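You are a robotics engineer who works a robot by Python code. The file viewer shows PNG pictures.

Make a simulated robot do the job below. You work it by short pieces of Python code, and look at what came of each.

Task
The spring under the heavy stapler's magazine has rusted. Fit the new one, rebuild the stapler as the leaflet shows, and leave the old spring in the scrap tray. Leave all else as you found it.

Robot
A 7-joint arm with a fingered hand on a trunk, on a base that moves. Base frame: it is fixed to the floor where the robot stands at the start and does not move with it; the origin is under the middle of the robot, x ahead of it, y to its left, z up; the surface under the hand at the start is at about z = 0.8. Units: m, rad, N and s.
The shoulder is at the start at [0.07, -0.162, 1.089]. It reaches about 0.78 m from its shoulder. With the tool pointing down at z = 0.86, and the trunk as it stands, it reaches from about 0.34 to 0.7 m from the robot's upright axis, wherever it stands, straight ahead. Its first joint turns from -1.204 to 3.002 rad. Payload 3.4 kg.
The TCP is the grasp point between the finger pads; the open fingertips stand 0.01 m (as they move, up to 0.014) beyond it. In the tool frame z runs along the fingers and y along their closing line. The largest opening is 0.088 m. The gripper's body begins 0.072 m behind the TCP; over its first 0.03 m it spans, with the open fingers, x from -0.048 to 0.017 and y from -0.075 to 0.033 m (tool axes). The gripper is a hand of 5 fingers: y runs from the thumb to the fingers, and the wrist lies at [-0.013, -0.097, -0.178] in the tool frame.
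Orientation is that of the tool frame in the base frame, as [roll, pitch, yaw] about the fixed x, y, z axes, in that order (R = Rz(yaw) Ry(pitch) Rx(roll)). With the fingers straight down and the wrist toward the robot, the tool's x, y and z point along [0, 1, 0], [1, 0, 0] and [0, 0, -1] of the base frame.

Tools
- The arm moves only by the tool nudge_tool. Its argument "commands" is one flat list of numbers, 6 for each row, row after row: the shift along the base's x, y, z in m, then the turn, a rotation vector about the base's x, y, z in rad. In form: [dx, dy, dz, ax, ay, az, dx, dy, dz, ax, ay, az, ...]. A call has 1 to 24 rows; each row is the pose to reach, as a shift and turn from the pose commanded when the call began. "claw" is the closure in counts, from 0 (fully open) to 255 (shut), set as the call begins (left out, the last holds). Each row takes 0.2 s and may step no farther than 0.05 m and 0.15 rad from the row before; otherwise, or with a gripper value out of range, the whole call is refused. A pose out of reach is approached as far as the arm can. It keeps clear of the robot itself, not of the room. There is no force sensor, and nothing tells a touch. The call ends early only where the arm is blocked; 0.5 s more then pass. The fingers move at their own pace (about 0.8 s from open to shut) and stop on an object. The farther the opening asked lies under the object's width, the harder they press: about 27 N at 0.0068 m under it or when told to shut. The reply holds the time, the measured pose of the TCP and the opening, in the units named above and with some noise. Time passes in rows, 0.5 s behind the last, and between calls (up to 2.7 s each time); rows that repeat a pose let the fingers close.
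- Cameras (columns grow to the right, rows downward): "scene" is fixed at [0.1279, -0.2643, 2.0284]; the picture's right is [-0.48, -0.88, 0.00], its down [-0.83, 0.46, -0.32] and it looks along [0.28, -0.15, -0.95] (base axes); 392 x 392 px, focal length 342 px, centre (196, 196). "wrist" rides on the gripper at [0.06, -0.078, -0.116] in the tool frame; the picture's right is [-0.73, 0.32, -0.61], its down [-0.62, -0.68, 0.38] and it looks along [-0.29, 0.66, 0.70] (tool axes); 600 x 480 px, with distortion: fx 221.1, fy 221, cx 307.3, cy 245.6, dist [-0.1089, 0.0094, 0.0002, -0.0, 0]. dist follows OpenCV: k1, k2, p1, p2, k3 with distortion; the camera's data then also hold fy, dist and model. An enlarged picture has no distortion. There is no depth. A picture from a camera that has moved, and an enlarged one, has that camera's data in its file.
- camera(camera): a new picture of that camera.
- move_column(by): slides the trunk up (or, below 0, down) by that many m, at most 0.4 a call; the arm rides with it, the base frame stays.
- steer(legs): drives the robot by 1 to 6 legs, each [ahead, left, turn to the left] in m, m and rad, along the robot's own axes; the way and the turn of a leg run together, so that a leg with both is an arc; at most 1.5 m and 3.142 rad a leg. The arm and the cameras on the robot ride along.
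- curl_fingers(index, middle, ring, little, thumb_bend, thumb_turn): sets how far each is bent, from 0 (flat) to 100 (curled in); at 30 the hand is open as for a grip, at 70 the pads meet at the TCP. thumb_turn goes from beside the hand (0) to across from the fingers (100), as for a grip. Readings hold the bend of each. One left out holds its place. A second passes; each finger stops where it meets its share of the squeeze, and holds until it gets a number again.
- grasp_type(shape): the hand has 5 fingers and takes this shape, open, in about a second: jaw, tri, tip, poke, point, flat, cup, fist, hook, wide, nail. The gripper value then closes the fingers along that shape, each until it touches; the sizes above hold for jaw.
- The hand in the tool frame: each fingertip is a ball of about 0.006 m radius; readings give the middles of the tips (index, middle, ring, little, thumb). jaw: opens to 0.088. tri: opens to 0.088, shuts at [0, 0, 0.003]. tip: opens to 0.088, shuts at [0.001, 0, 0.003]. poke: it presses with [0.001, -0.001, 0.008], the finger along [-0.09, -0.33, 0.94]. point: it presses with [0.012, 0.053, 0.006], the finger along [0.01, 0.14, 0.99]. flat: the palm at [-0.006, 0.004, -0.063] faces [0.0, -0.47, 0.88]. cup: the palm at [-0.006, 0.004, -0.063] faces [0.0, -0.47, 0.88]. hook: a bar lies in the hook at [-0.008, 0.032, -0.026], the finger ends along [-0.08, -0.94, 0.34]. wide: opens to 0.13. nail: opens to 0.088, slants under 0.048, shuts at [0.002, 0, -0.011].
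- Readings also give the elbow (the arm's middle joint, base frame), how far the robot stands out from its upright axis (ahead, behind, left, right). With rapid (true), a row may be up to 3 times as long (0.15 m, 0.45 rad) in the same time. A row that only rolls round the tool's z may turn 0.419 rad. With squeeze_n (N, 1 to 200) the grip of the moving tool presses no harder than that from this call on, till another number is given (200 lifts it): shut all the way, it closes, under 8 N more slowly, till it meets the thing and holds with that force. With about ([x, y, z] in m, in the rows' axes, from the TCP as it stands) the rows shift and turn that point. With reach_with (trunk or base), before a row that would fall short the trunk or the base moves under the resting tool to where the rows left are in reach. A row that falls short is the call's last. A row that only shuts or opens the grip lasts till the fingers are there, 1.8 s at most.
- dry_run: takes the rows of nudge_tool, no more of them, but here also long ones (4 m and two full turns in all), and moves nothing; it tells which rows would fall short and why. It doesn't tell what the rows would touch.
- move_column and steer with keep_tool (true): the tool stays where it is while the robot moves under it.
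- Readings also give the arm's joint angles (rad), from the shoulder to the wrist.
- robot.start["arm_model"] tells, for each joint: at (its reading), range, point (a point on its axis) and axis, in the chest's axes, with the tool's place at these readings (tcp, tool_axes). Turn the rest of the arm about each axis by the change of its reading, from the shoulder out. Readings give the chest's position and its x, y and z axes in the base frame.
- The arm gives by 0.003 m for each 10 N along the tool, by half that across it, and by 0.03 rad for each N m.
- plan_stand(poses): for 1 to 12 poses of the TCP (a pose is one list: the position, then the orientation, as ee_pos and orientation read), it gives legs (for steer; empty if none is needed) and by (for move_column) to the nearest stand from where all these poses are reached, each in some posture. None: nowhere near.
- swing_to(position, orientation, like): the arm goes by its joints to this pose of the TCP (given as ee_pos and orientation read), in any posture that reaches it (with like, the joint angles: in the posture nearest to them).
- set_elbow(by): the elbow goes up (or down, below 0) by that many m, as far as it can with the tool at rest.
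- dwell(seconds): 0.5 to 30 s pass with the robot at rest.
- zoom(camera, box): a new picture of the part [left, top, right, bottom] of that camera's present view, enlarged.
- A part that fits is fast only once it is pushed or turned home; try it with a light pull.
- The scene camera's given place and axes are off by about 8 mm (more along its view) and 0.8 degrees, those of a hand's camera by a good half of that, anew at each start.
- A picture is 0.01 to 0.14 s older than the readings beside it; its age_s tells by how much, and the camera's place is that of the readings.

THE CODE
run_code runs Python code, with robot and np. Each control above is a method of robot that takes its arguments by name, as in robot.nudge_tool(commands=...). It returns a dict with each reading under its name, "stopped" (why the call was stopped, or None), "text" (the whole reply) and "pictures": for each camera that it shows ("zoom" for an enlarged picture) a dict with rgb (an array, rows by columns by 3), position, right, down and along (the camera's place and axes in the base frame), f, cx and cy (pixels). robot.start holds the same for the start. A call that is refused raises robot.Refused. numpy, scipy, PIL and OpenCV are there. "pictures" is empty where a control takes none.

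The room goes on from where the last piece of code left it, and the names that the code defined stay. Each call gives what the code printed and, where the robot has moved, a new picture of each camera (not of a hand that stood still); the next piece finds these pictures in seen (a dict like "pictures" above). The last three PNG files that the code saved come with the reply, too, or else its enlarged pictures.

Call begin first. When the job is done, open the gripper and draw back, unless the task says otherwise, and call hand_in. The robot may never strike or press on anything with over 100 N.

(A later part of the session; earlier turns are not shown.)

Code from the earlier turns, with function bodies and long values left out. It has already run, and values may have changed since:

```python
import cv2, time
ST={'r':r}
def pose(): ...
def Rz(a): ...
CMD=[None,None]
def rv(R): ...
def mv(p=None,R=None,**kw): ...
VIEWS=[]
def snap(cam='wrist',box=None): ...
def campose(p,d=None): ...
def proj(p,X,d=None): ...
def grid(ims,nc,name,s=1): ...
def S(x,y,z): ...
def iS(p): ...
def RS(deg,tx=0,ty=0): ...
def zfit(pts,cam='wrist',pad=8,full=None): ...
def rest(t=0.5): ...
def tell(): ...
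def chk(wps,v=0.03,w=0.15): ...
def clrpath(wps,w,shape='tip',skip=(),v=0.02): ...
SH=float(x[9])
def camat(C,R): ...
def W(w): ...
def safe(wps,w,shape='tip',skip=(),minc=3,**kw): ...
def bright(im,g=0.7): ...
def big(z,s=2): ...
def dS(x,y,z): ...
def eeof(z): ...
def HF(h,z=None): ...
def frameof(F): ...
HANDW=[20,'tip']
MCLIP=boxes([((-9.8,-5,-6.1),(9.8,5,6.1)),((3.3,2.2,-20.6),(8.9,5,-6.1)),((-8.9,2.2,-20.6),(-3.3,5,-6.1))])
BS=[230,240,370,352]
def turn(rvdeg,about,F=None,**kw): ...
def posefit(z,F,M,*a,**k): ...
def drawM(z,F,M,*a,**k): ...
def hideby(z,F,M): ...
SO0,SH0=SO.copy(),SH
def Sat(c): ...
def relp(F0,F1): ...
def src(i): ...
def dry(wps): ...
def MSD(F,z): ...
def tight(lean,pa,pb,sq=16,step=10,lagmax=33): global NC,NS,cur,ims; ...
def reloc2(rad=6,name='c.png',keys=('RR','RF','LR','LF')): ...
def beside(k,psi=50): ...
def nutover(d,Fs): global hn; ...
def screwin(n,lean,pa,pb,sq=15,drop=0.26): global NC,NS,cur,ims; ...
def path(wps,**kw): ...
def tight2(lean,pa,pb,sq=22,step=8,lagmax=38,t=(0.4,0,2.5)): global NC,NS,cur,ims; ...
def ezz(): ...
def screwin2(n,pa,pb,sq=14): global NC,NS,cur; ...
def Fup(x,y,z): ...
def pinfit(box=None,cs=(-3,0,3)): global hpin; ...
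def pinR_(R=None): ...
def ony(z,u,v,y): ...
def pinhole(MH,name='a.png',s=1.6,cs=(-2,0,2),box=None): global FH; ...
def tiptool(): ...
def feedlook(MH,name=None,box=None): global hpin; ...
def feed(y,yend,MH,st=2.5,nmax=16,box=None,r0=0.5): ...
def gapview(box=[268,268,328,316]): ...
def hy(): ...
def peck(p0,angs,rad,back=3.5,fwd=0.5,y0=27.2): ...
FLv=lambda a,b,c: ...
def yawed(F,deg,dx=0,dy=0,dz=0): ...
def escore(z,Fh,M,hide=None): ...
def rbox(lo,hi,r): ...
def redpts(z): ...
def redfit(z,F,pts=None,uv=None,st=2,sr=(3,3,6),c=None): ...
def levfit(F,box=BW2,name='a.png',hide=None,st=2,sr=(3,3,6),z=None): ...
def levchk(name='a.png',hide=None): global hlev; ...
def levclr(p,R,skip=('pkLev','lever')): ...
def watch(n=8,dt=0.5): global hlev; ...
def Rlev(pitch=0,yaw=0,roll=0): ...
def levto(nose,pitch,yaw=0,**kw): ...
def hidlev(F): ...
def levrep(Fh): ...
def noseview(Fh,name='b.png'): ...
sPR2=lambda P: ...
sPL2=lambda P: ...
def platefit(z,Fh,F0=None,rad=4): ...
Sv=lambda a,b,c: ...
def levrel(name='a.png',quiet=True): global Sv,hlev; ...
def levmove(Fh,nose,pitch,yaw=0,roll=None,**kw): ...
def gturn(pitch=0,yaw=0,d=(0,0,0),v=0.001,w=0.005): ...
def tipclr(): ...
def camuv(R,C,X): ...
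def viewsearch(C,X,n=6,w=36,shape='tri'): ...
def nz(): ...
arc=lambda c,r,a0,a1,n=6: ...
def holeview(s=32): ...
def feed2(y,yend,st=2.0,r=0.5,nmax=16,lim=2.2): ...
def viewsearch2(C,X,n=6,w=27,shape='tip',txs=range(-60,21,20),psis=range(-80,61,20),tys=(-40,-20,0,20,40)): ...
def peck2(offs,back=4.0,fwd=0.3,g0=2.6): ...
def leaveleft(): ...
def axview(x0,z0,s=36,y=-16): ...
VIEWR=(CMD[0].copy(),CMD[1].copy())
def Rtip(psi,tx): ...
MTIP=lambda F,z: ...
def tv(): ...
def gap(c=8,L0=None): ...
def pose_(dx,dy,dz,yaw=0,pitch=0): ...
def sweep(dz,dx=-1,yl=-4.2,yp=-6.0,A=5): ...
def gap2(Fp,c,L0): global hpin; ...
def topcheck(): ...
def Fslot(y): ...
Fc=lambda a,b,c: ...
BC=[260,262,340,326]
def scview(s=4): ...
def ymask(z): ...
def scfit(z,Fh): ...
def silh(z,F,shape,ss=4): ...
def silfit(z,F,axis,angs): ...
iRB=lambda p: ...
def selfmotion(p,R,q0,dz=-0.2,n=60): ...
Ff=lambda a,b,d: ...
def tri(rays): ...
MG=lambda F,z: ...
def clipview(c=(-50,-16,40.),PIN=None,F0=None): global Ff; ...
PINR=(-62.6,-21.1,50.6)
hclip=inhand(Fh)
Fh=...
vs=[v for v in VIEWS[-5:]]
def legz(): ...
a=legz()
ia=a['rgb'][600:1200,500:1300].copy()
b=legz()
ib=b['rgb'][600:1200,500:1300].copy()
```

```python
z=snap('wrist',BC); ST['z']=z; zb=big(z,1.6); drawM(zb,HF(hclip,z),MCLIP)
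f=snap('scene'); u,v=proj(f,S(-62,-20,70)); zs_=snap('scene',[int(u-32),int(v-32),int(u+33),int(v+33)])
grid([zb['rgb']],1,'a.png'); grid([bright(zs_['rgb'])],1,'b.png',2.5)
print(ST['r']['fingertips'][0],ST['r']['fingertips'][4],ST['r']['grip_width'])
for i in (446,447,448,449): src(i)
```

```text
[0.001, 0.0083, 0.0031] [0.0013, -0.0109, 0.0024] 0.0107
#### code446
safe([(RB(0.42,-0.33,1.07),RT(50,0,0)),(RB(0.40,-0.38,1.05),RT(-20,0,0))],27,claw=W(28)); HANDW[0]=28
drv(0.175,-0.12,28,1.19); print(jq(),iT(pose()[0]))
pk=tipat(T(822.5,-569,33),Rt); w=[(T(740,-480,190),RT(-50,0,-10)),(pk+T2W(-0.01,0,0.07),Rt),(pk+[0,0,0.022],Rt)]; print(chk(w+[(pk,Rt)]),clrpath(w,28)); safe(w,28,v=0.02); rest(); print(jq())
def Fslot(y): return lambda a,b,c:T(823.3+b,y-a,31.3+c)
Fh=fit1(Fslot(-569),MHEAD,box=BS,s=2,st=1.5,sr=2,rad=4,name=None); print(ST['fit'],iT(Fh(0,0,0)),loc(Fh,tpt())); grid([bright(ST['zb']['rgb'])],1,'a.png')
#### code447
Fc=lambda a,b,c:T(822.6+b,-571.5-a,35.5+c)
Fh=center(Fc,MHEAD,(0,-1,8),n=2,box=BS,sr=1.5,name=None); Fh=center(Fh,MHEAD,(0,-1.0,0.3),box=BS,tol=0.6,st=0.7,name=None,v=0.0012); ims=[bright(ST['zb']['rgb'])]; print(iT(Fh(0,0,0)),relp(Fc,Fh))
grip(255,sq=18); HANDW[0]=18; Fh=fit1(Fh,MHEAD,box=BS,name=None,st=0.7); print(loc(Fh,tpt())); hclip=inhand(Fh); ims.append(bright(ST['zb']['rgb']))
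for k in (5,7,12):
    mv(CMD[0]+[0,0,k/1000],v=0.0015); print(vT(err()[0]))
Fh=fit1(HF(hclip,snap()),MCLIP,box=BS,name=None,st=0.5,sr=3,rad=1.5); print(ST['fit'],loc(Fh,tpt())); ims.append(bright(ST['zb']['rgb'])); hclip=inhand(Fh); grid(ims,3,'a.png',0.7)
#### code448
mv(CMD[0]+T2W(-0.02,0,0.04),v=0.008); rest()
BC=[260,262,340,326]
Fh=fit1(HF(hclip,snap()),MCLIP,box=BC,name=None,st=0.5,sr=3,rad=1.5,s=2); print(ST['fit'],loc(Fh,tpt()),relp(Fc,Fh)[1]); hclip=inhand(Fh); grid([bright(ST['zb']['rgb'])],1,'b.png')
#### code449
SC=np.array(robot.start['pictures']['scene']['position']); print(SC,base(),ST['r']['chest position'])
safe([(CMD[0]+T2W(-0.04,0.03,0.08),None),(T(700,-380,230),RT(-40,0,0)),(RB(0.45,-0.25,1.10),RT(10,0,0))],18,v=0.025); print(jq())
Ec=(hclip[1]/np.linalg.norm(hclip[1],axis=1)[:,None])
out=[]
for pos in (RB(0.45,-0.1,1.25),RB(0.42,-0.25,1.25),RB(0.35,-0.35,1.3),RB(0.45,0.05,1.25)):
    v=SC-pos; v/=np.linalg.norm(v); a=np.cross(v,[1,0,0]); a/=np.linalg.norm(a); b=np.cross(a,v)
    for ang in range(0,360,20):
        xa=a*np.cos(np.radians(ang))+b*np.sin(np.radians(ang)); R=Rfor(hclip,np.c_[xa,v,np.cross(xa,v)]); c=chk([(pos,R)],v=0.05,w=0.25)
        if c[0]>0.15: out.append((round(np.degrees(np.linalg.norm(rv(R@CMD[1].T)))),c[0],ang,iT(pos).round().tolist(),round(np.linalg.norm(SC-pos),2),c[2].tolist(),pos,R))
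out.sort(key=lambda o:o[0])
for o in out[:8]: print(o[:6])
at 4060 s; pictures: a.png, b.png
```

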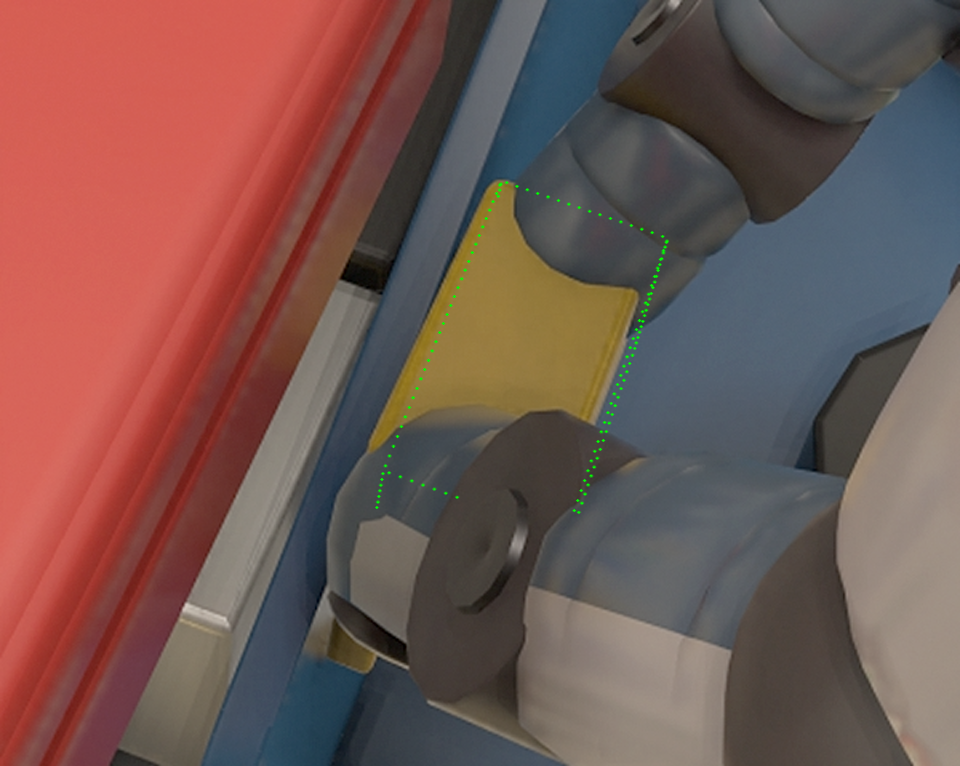

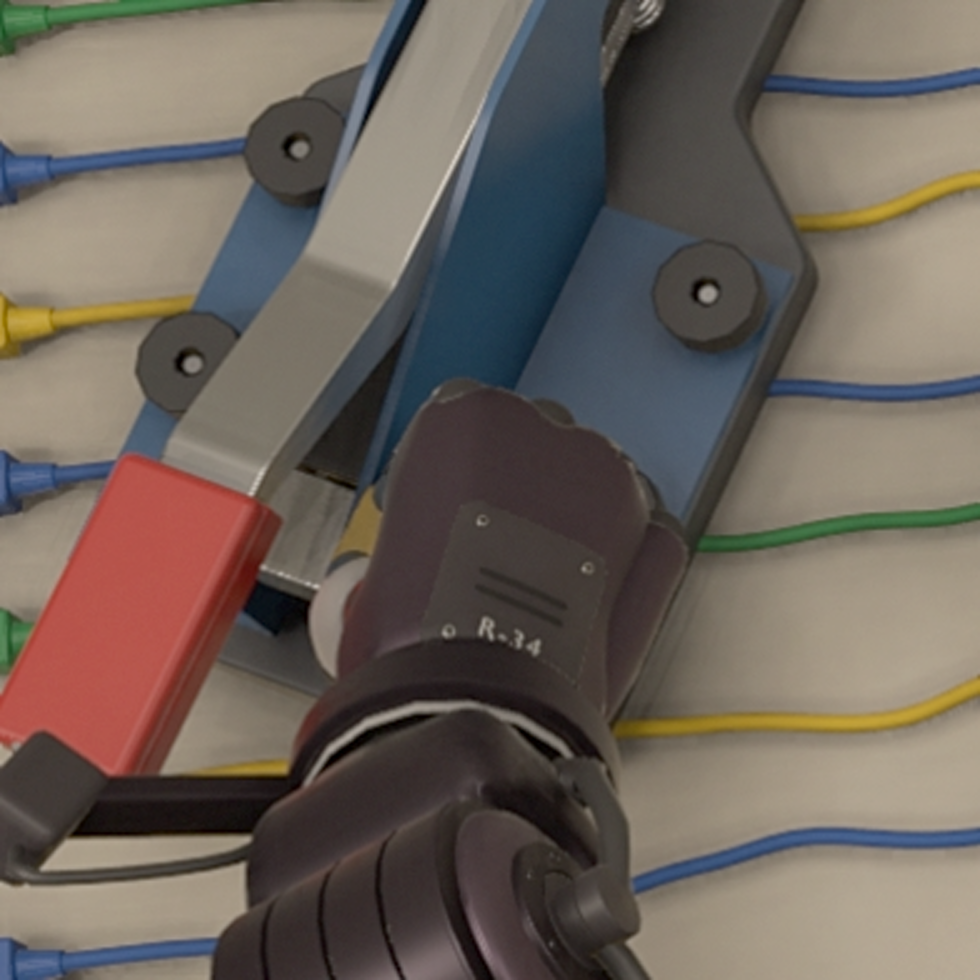

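```python
def st_(): 
    e=Rz(-SH)@(eeof(snap())[0]/2+pose()[0]/2-CMD[0])*1000; print('hand',(iS(CMD[0])+e).round(1),'lag',e.round(1),ST['r']['grip_width'],round((ST['r']['fingertips'][0][1]-ST['r']['fingertips'][4][1])*1000,1)); return e
mv(CMD[0]+dS(0,-1.3,0),v=0.001); st_()
p0=CMD[0].copy()
path([(p0+dS(0.8,0,-0.5),None),(p0+dS(-0.8,0,-1),None),(p0+dS(0,0,-1.5),None)]); st_()
z=snap('wrist',BC); ST['z']=z; zb=big(z,1.6); drawM(zb,HF(hclip,z),MCLIP); grid([zb['rgb']],1,'a.png')
```

```text
hand [-59.6 -25.1  78.4] lag [-0.8 -0.3  1.5] 0.0105 20.7
hand [-60.7 -24.7  75.8] lag [-1.9  0.2  0.5] 0.01 20.7
at 4062 s; pictures: scene, wrist, a.png
```

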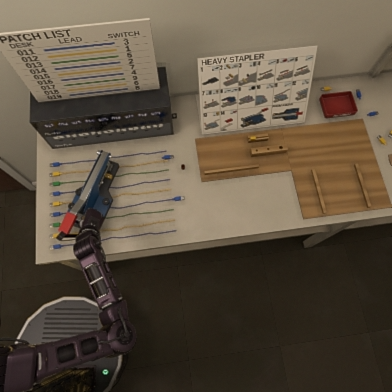

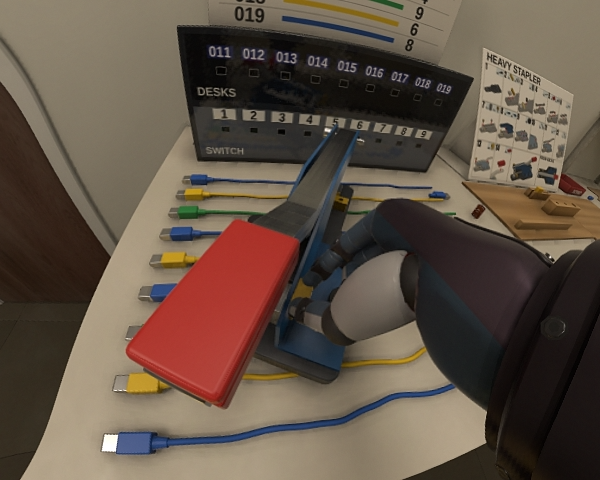

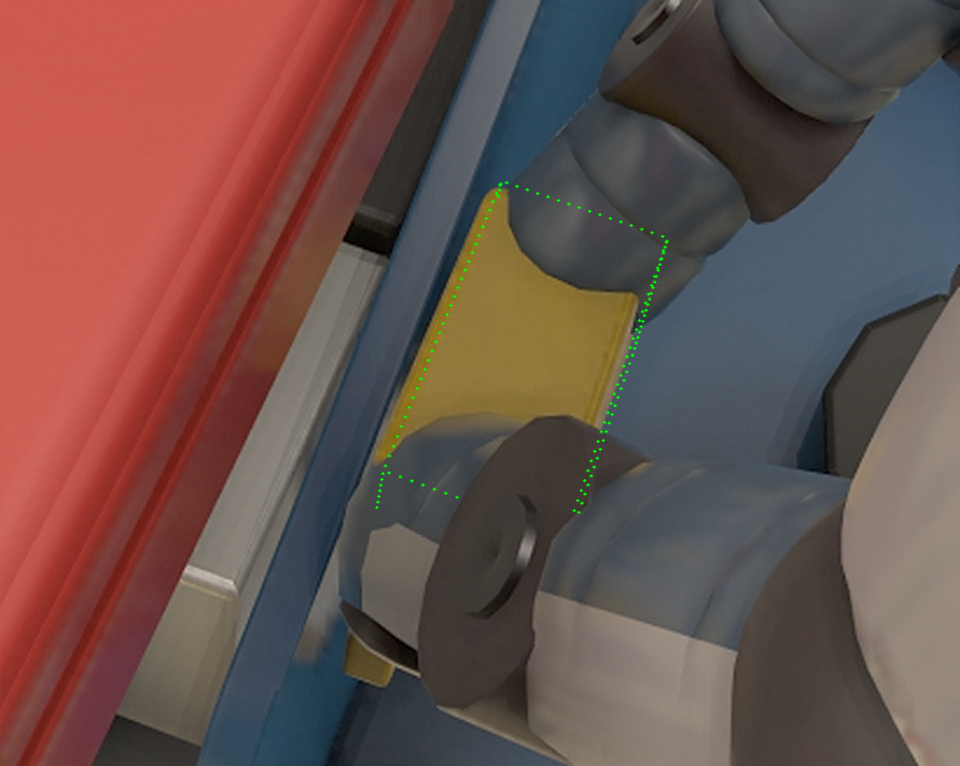

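```python
mv(CMD[0]+dS(-0.6,0.3,0))
for i in range(8):
    mv(CMD[0]+dS(0,0,-2),v=0.001); e=st_()
    if e[2]>3.0: break
z=snap('wrist',BS); ST['z']=z; zb=big(z,2); drawM(zb,HF(hclip,z),MCLIP); drawM(zb,Sat(PINR),MG,(255,255,0)); grid([zb['rgb']],1,'a.png'); print(iS(HF(hclip,z)(0,0,0)))
```

```text
hand [-60.5 -24.5  74.4] lag [-1.1  0.   1.1] 0.01 20.7
hand [-61.  -23.1  72.7] lag [-1.7  1.5  1.3] 0.0105 20.7
hand [-60.9 -24.2  69.8] lag [-1.6  0.3  0.5] 0.0105 20.7
hand [-61.1 -24.7  68.8] lag [-1.7 -0.1  1.5] 0.0099 20.7
hand [-61.7 -24.6  69. ] lag [-2.3 -0.   3.6] 0.0098 21.5
[-63.3224 -20.8574  66.8462]
at 4066 s; pictures: scene, wrist, a.png
```

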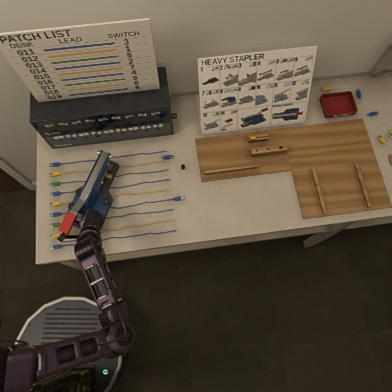

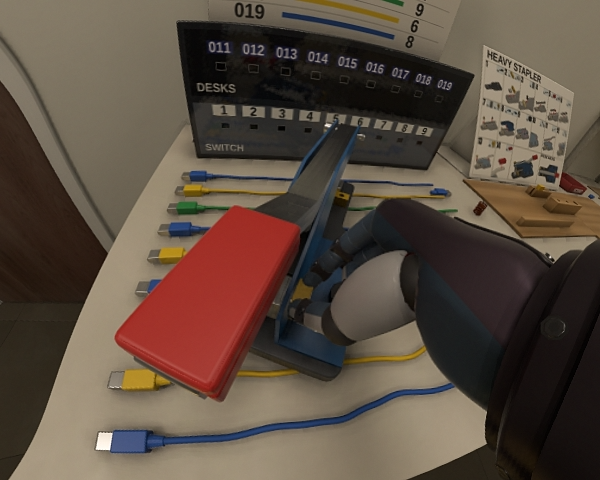

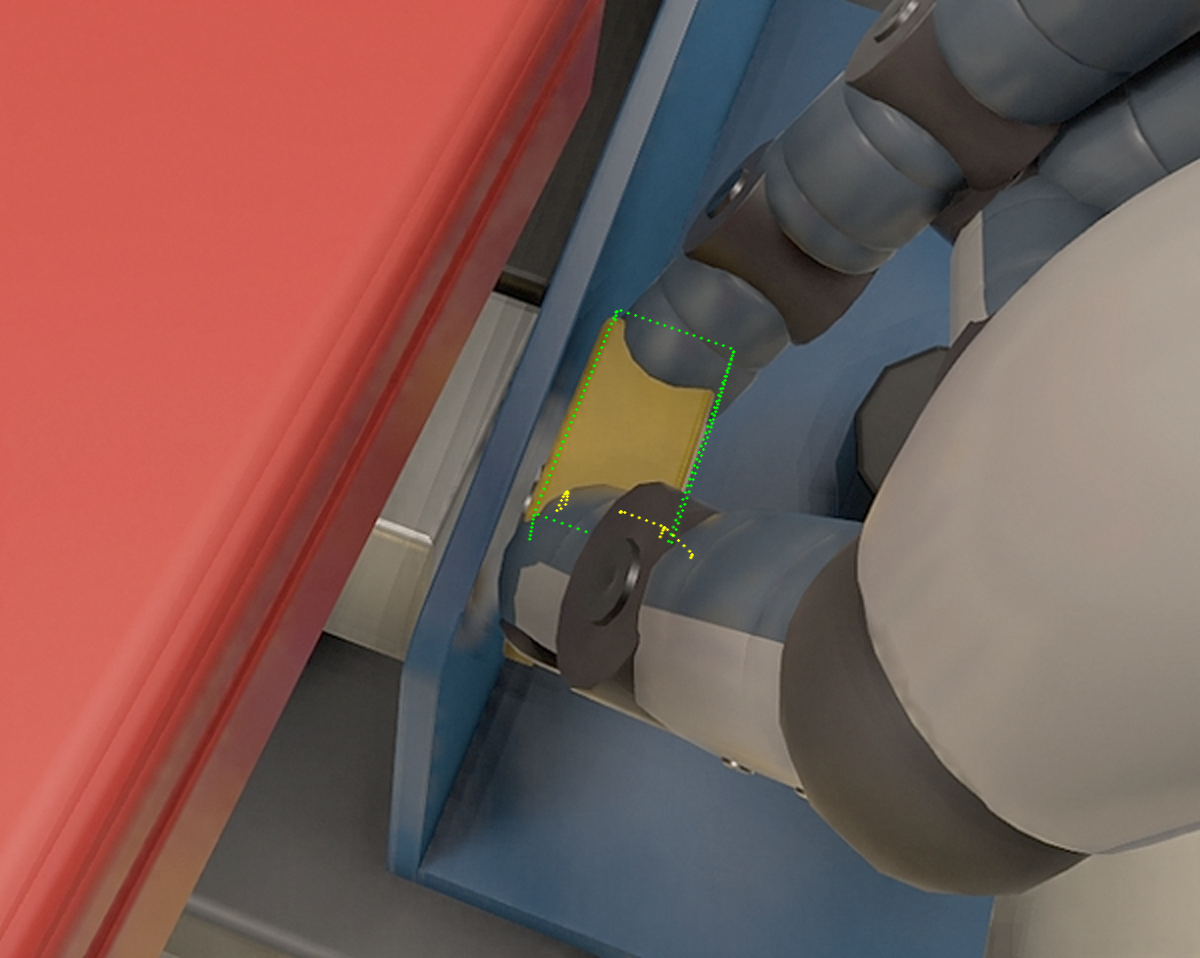

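```python
mv(CMD[0]+dS(-0.8,0,0)); st_()
for i in range(3):
    mv(CMD[0]+dS(0,0,-1.2),v=0.0006); e=st_()
z=snap('wrist',BS); ST['z']=z; zb=big(z,2); drawM(zb,HF(hclip,z),MCLIP); drawM(zb,Sat(PINR),MG,(255,255,0)); grid([zb['rgb']],1,'a.png'); print(iS(HF(hclip,z)(0,0,0)))
```

```text
hand [-61.9 -24.6  69.2] lag [-1.8 -0.1  3.8] 0.0098 20.1
hand [-61.8 -24.6  68.9] lag [-1.6 -0.   4.8] 0.0098 20.1
hand [-61.8 -25.7  67.9] lag [-1.6 -1.2  5. ] 0.0098 20.1
hand [-61.3 -25.2  67.7] lag [-1.1 -0.7  6. ] 0.0098 20.1
[-63.3002 -23.068   65.1373]
at 4068 s; pictures: scene, wrist, a.png
```

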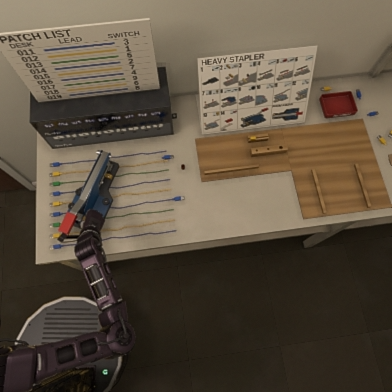

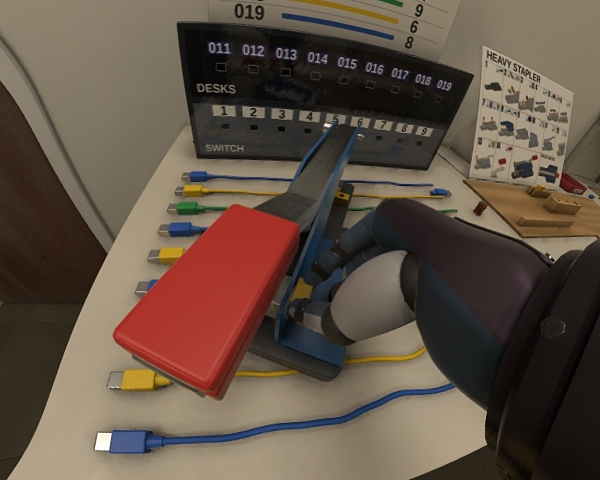

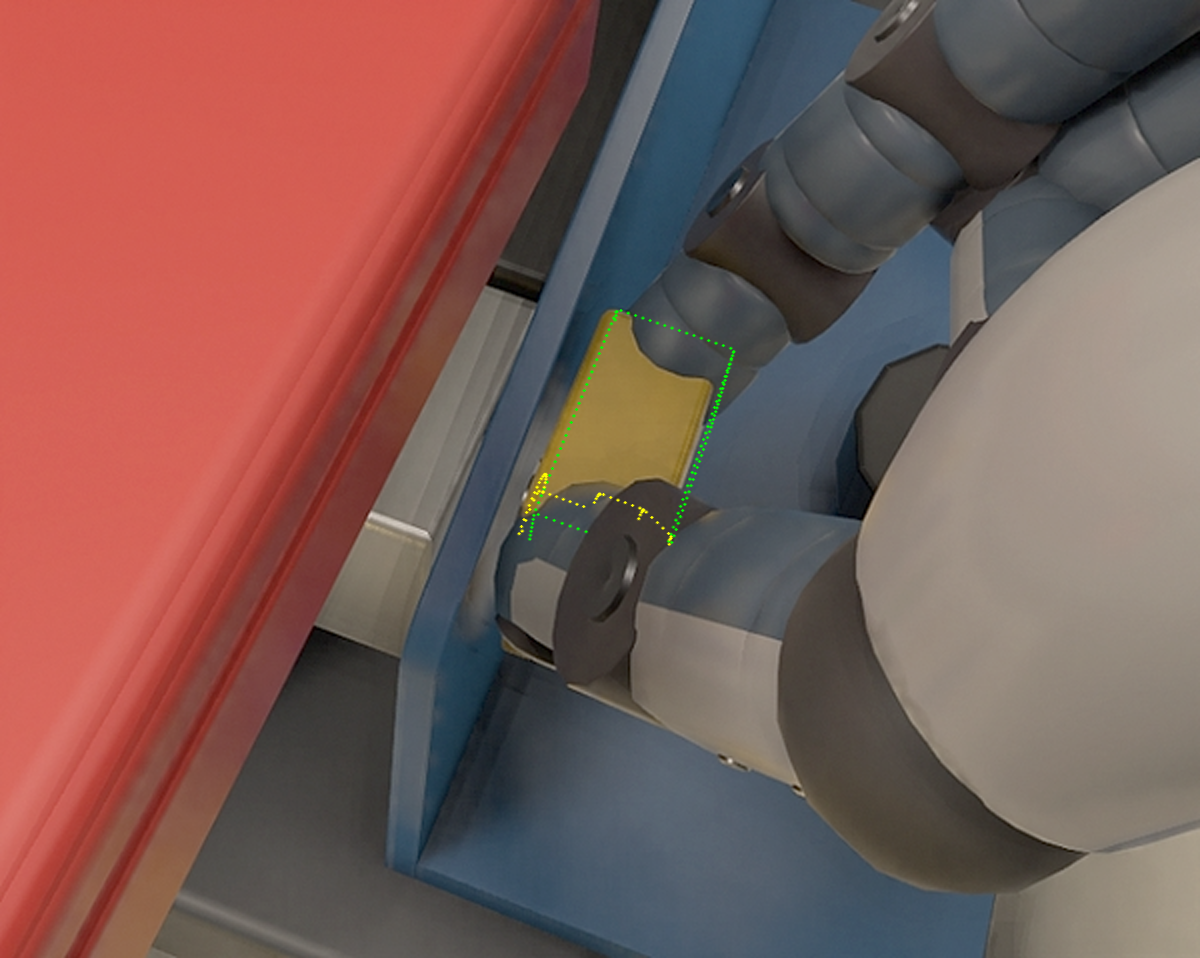

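```python
ims=[]
for dz in (2.5,2.5,1,1,1,1):
    mv(CMD[0]+dS(0,0,dz),v=0.0008); e=st_(); z=snap('wrist',BC); ims.append(bright(z['rgb']))
grid(ims,3,'a.png')
```

```text
hand [-62.  -24.9  67.9] lag [-1.9 -0.3  3.7] 0.0098 19.8
hand [-61.5 -24.7  68.5] lag [-1.3 -0.2  1.8] 0.0097 19.8
hand [-61.2 -24.9  68.7] lag [-1.  -0.3  0.9] 0.0096 19.8
hand [-61.9 -25.8  68.4] lag [-1.7 -1.2 -0.3] 0.0096 19.8
hand [-61.1 -25.1  68.9] lag [-0.9 -0.5 -0.8] 0.0096 19.8
hand [-61.3 -24.3  70.8] lag [-1.1  0.3  0. ] 0.0091 20.3
at 4074 s; pictures: scene, wrist, a.png
```

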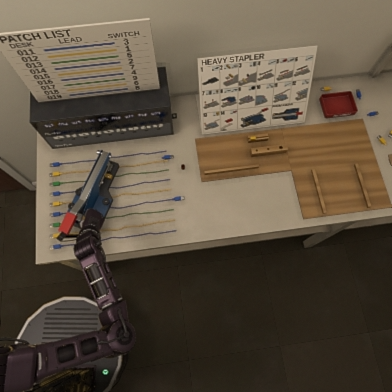

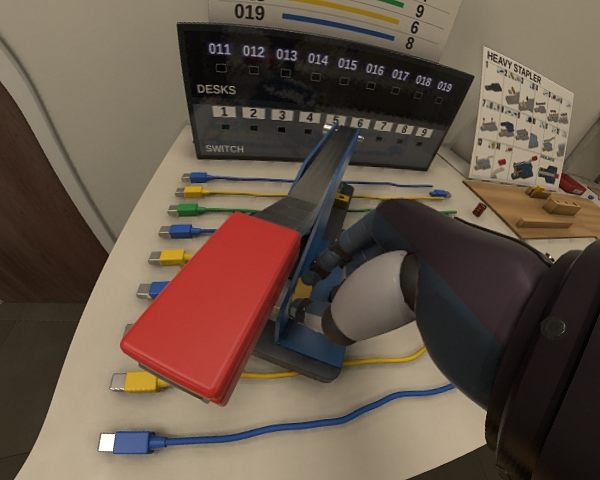

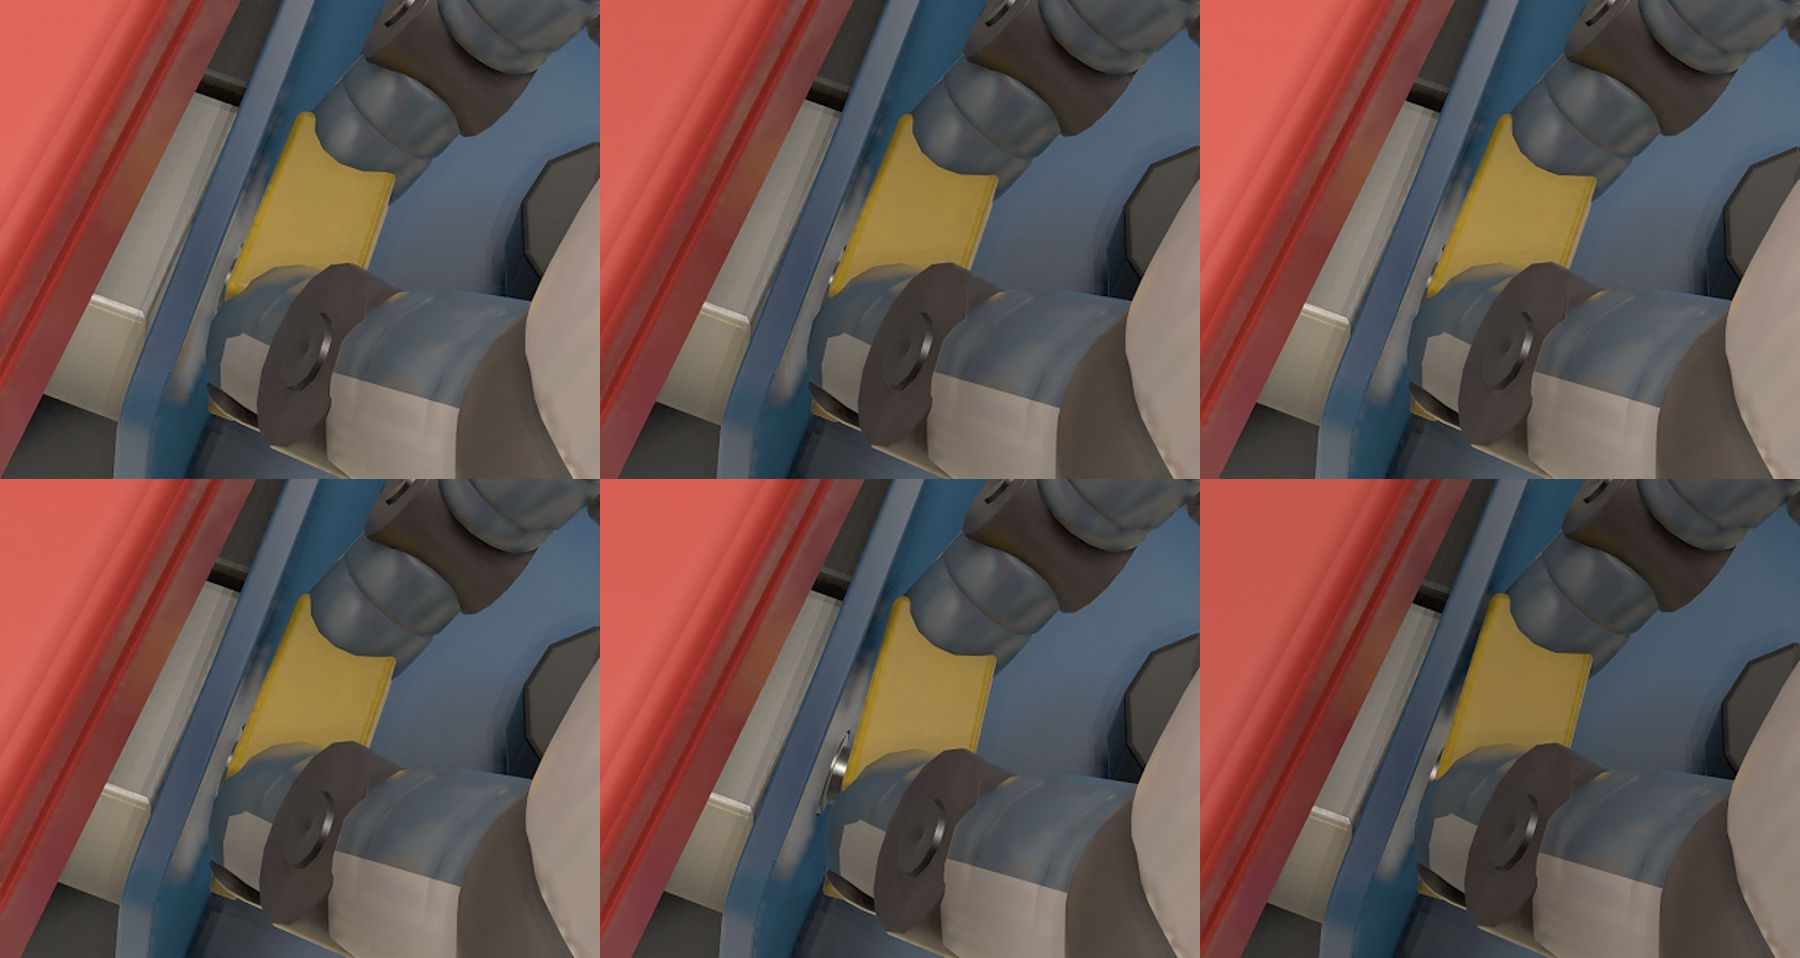

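```python
for dz in (-3,-3,-2):
    mv(CMD[0]+dS(0,0,dz),v=0.001); e=st_()
mv(CMD[0]+dS(0,0,3.2),v=0.001); st_()
mv(claw=W(30),hold=2); HANDW[0]=30; print(ST['r']['grip_width']); st_()
z=snap('wrist',BC); ims=[bright(z['rgb'])]
print(clrpath([(CMD[0]+dS(0,-12,22),None)],30))
mv(CMD[0]+dS(0,-3,6),v=0.002); mv(CMD[0]+dS(0,-12,18),v=0.004); z=snap('wrist',BS); ims.append(bright(z['rgb'])); grid(ims,2,'a.png',1.5)
```

```text
hand [-61.4 -24.6  68.6] lag [-1.2 -0.1  0.9] 0.009 18.4
hand [-62.3 -25.7  65.9] lag [-2.1 -1.2  1.1] 0.0089 18.4
hand [-61.  -25.6  65.5] lag [-0.9 -1.1  2.8] 0.0089 18.4
hand [-61.3 -25.8  65.3] lag [-1.2 -1.2 -0.6] 0.0089 18.3
0.0307
hand [-61.2 -25.5  65.5] lag [-1.  -1.  -0.4] 0.0307 41.6
(8.3, 'index', 'plateR')
at 4081 s; pictures: scene, wrist, a.png
```

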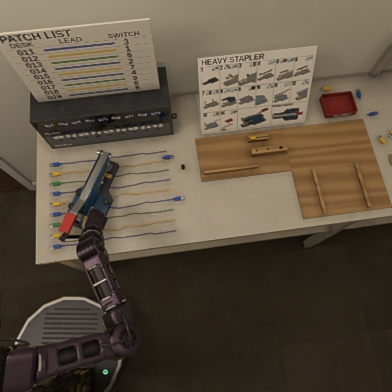

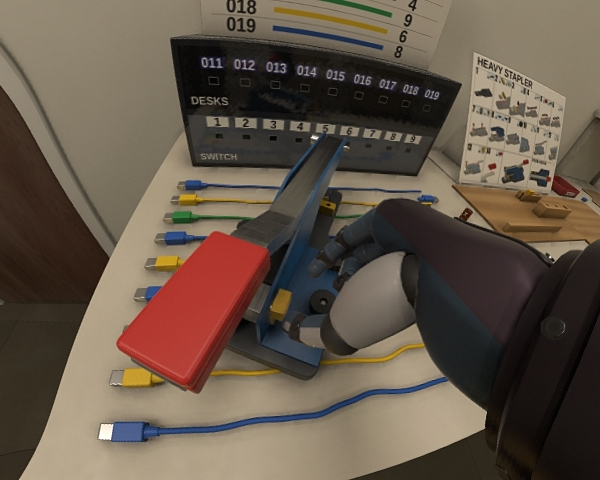

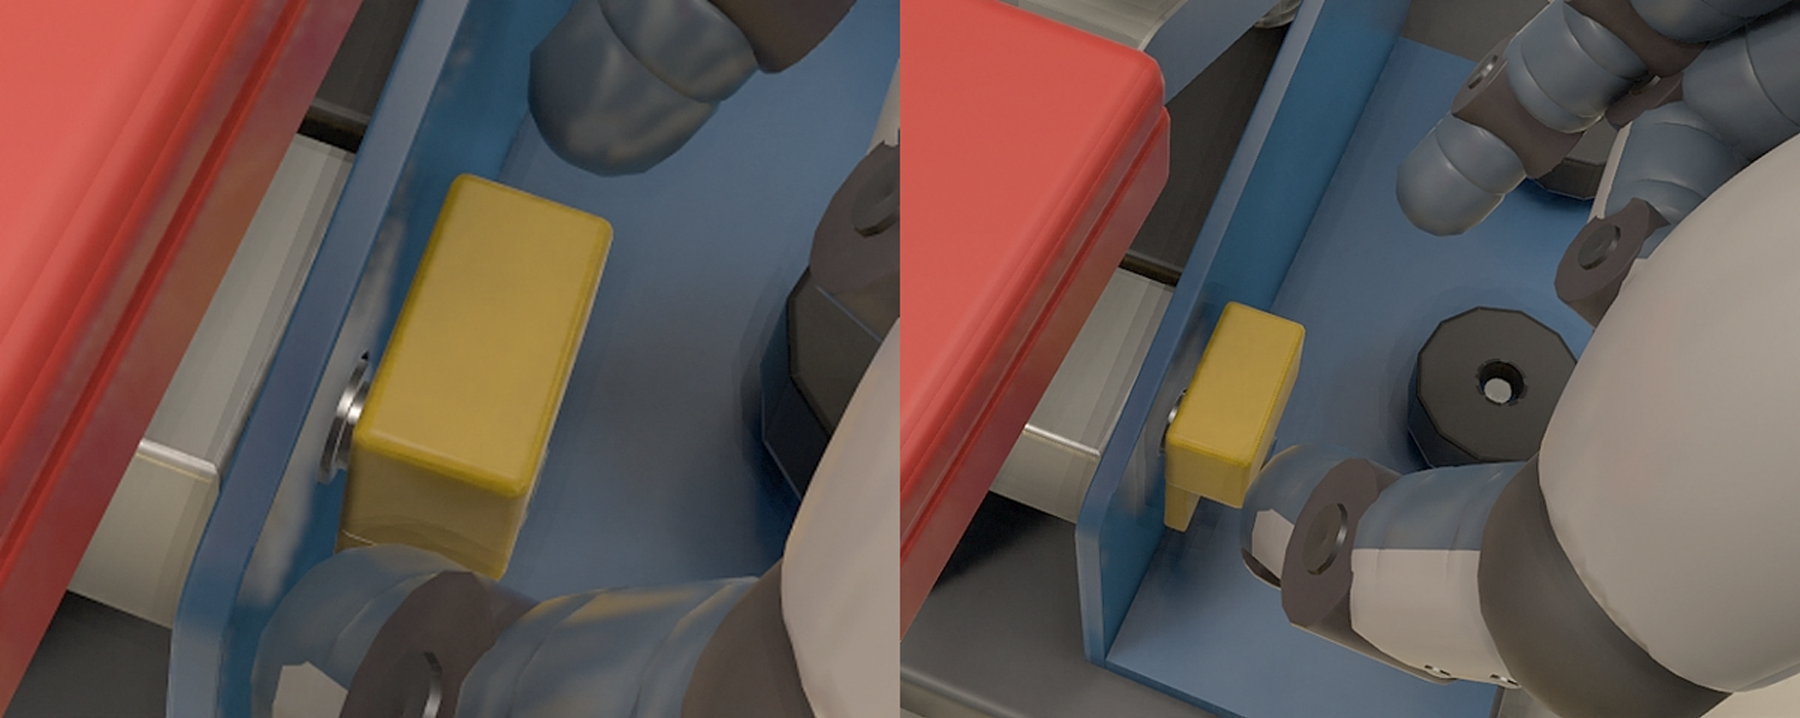

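```python
try: print(iS(VIEWR[0]),np.degrees(rv(VIEWR[1]@RS(0).T)))
except Exception as e: print(VIEWR,e)
z=snap('wrist',BS); ST['z']=z; Fq,xq=posefit(z,Sat((-62.6,-21.8,62.5)),MCLIP,(1.5,1.5,1.5),(3,3,3),rad=3,ds=0.5); print(xq.round(1),iS(Fq(0,0,0)))
```

```text
[ 15.2666 -53.5354  91.0829] [-53.366  -48.4242  88.3256]
[ 0.8 -0.2 -0.6  0.6 -0.1  1.5] [-61.812  -22.0402  61.9172]
at 4081 s; pictures: 5177_zoom.png
```

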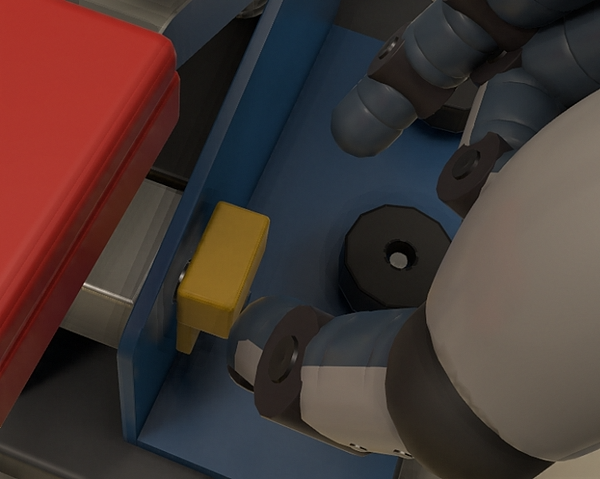

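```python
safe([(CMD[0]+dS(0,-35,35),None)],30,v=0.01)
o=viewsearch2(S(-70,-130,130),S(-62,-20,55),txs=range(-20,61,20),psis=range(-20,101,20))
o=viewsearch2(S(-100,-150,140),S(-62,-20,55),txs=range(-20,61,20),psis=range(-20,101,20))
```

```text
(1.18, 0, 60, 0, 183, 307, (10.8, 'little', 'table'), 0.7, [-27.0, -83.0, 31.0])
(1.27, 80, 20, -40, 150, 170, (36.7, 'index', 'plateR'), 1.0, [20.0, -66.0, 125.0])
(1.49, 20, 60, 0, 195, 325, (8.5, 'thumb', 'nutRR'), 0.76, [-11.0, -69.0, 56.0])
(1.52, 20, 40, 0, 143, 251, (22.4, 'thumb', 'table'), 0.71, [-11.0, -103.0, 33.0])
(1.52, 60, 40, -20, 121, 280, (33.9, 'index', 'plateR'), 0.73, [16.0, -65.0, 108.0])
(1.52, 100, 40, -40, 121, 236, (28.6, 'index', 'lever'), 0.73, [-15.0, -31.0, 155.0])
at 4083 s; pictures: scene, wrist
```

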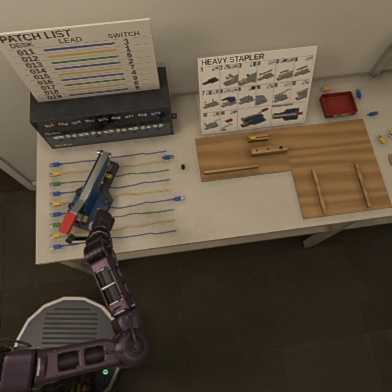

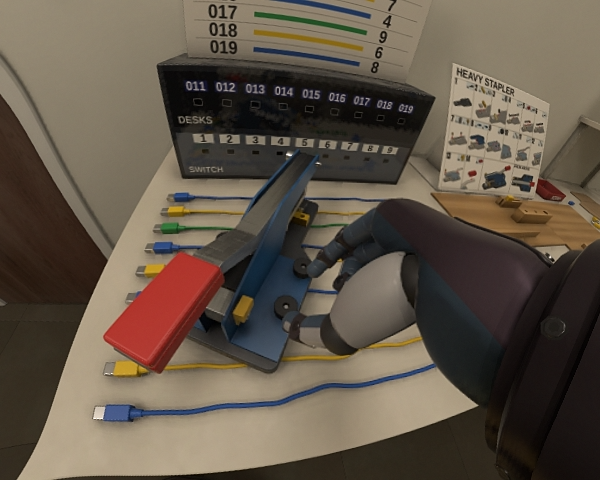

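```python
R=RS(80,20,-40); p=camat(S(-70,-130,130),R); w=[(S(0,-90,150),R),(p,R)]; print(chk(w),clrpath(w,30),dry(w)[:40])
safe(w,30,v=0.02); rest()
z=zfit([S(-62+a,-20,55+b) for a in(-18,18) for b in (-20,20)],pad=1); ST['z']=z
Fq2,xq=posefit(z,Fq,MCLIP,(1.5,1.5,1.5),(3,3,3),rad=3,ds=0.5); Fp,xp=posefit(z,Sat(PINR),MG,(1.5,0.3,1.5),0.01,rad=3,ds=0.3,hide=hideby(z,Fq2,MCLIP))
print(iS(Fq2(0,0,0)),relp(S,Fq2)[1],iS(Fp(0,0,0)))
zb=big(z,2); im0=zb['rgb'].copy(); drawM(zb,Fq2,MCLIP); drawM(zb,Fp,MG,(255,0,0),hide=hideby(z,Fq2,MCLIP)); grid([im0,zb['rgb']],2,'a.png',0.75)
```

```text
(0.521, 0.991, array([ 1.03,  1.07, -1.55,  1.35,  0.26,  0.36,  0.37])) (12.1, 'index', 'plateR') every row is in reach
fingertips at the 
[-62.6388 -22.3973  64.3835] [0.3 0.1 1.6] [-62.9497 -21.0656  53.3735]
at 4087 s; pictures: scene, wrist, a.png
```

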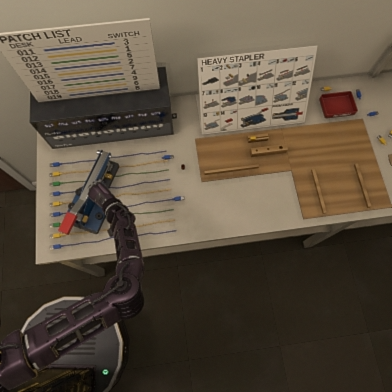

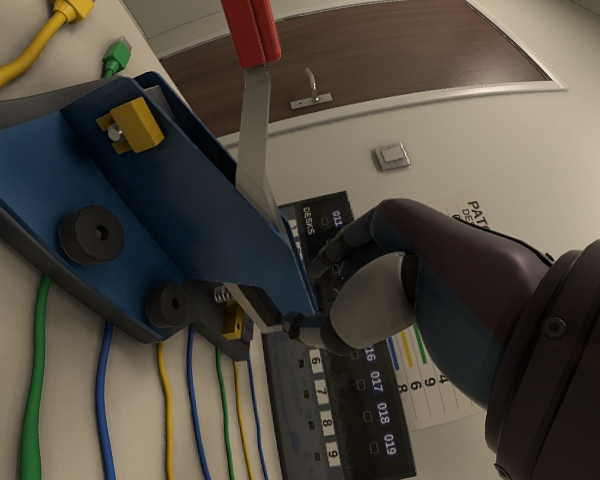

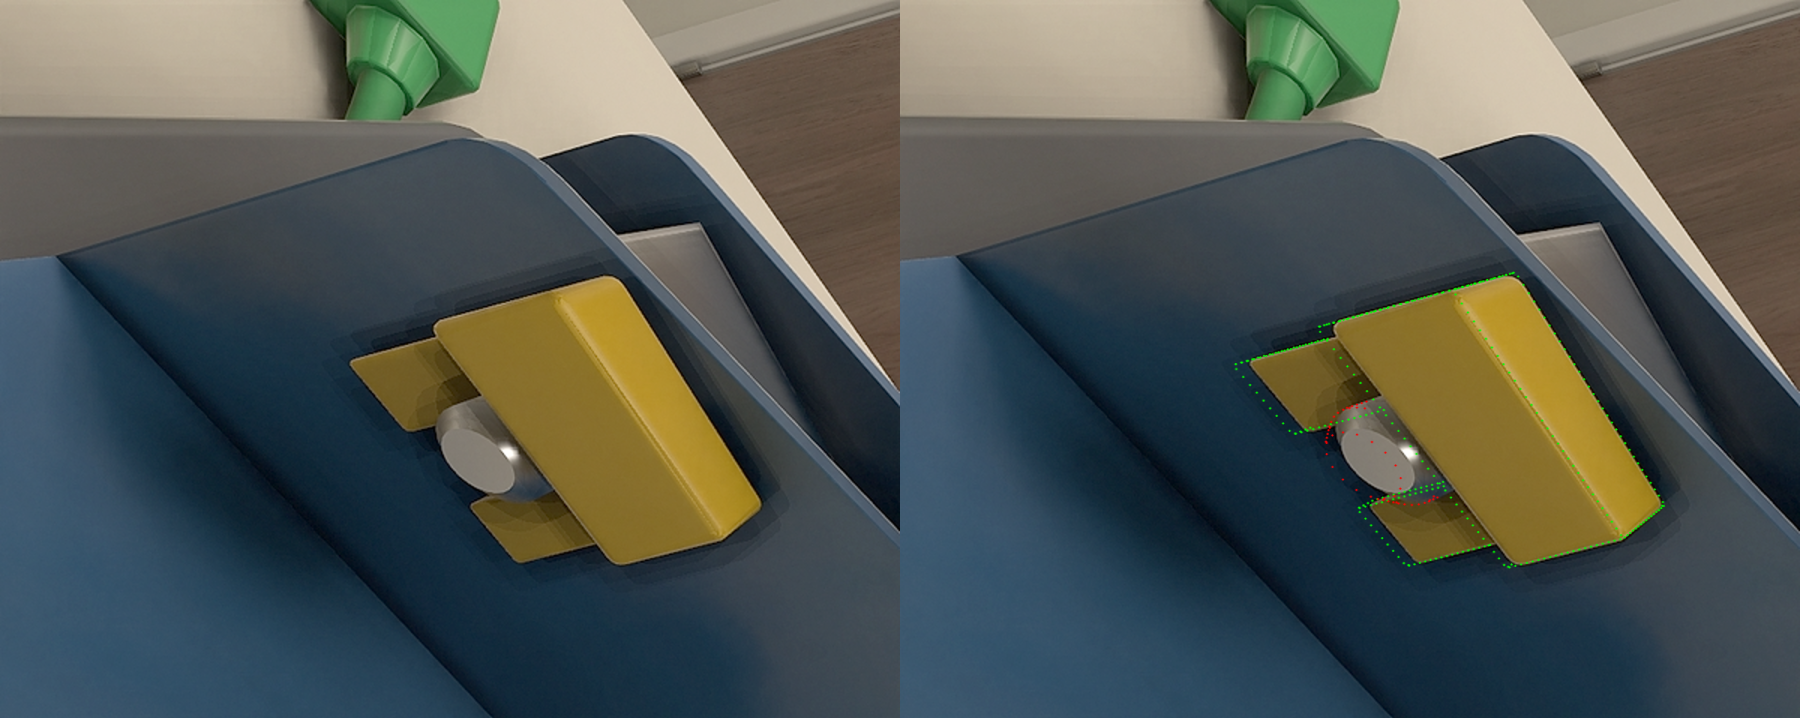

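```python
S0=lambda a,b,c:SO0+Rz(SH0)@np.array([a,b,c])/1000
print(iS(S0(0,0,0)))
cand=[]
for v in VIEWS[:160]:
    if v.get('cam')!='wrist' or 'rgb' not in v or v['rgb'] is None: continue
    for nm,X in (('R',S0(-61.5,-24,58)),('F',S0(176,-24,100))):
        try: uv=proj(v,X)
        except Exception as e: continue
        C=campose(v)[0]; d=Rz(-SH0)@(C-X); 
        if 30<uv[0]<570 and 30<uv[1]<450 and d[1]<0 and (campose(v)[1][:,2]@(X-C))>0:
            ppm=np.linalg.norm(proj(v,X+[0,0,0.001])-uv); cand.append((round(float(ppm),1),nm,v['id'],(d*1000).round().tolist(),uv.round().tolist()))
cand.sort(reverse=True)
for c in cand[:16]: print(c)
```

```text
[  6.4689 -19.0374   0.    ]
(2.9, 'F', 31, [-135.0, -189.0, 80.0], [563.0, 241.0])
(2.8, 'R', 156, [136.0, -65.0, 250.0], [154.0, 406.0])
(2.8, 'F', 28, [-133.0, -131.0, 133.0], [552.0, 367.0])
(1.7, 'R', 154, [96.0, -34.0, 223.0], [99.0, 98.0])
(1.7, 'R', 112, [99.0, -27.0, 275.0], [64.0, 335.0])
(1.6, 'R', 34, [9.0, -202.0, 116.0], [307.0, 280.0])
(1.4, 'R', 118, [92.0, -25.0, 254.0], [60.0, 261.0])
(1.4, 'R', 22, [-4.0, -96.0, 250.0], [99.0, 275.0])
(1.3, 'R', 122, [79.0, -35.0, 249.0], [72.0, 206.0])
(1.1, 'R', 128, [72.0, -8.0, 271.0], [88.0, 184.0])
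(1.1, 'R', 32, [102.0, -189.0, 122.0], [51.0, 201.0])
(1.0, 'R', 150, [69.0, -12.0, 274.0], [159.0, 402.0])
(1.0, 'R', 29, [105.0, -131.0, 175.0], [112.0, 161.0])
(0.9, 'R', 33, [9.0, -202.0, 116.0], [175.0, 218.0])
(0.9, 'R', 27, [105.0, -131.0, 175.0], [70.0, 138.0])
(0.9, 'F', 30, [-135.0, -189.0, 80.0], [306.0, 225.0])
at 4087 s; pictures: none, as the robot has not moved
```

```python
def orthoF(z,F,y,xr,zr,s):
    xs=np.arange(xr[0],xr[1],1/s); zs=np.arange(zr[1],zr[0],-1/s); o,E=frameof(F); X,Z=np.meshgrid(xs,zs); P=o+np.c_[X.ravel(),np.full(X.size,y),Z.ravel()]@E
    uv=proj(z,P).reshape(len(zs),len(xs),2).astype(np.float32); return cv2.remap(bright(z['rgb']),uv[...,0],uv[...,1],cv2.INTER_CUBIC)
p=camat(S(-62+5,-24-125,58+72),R); safe([(p,R)],30,v=0.01); rest()
z=zfit([S(-62+a,-20,55+b) for a in(-18,18) for b in (-20,20)],pad=1); ST['z']=z
grid([orthoF(VIEWS[34],S0,-26,(-85,-38),(30,80),14),orthoF(z,S,-26,(-85,-38),(30,80),14)],2,'a.png')
```

```text
at 4089 s; pictures: scene, wrist, a.png
```

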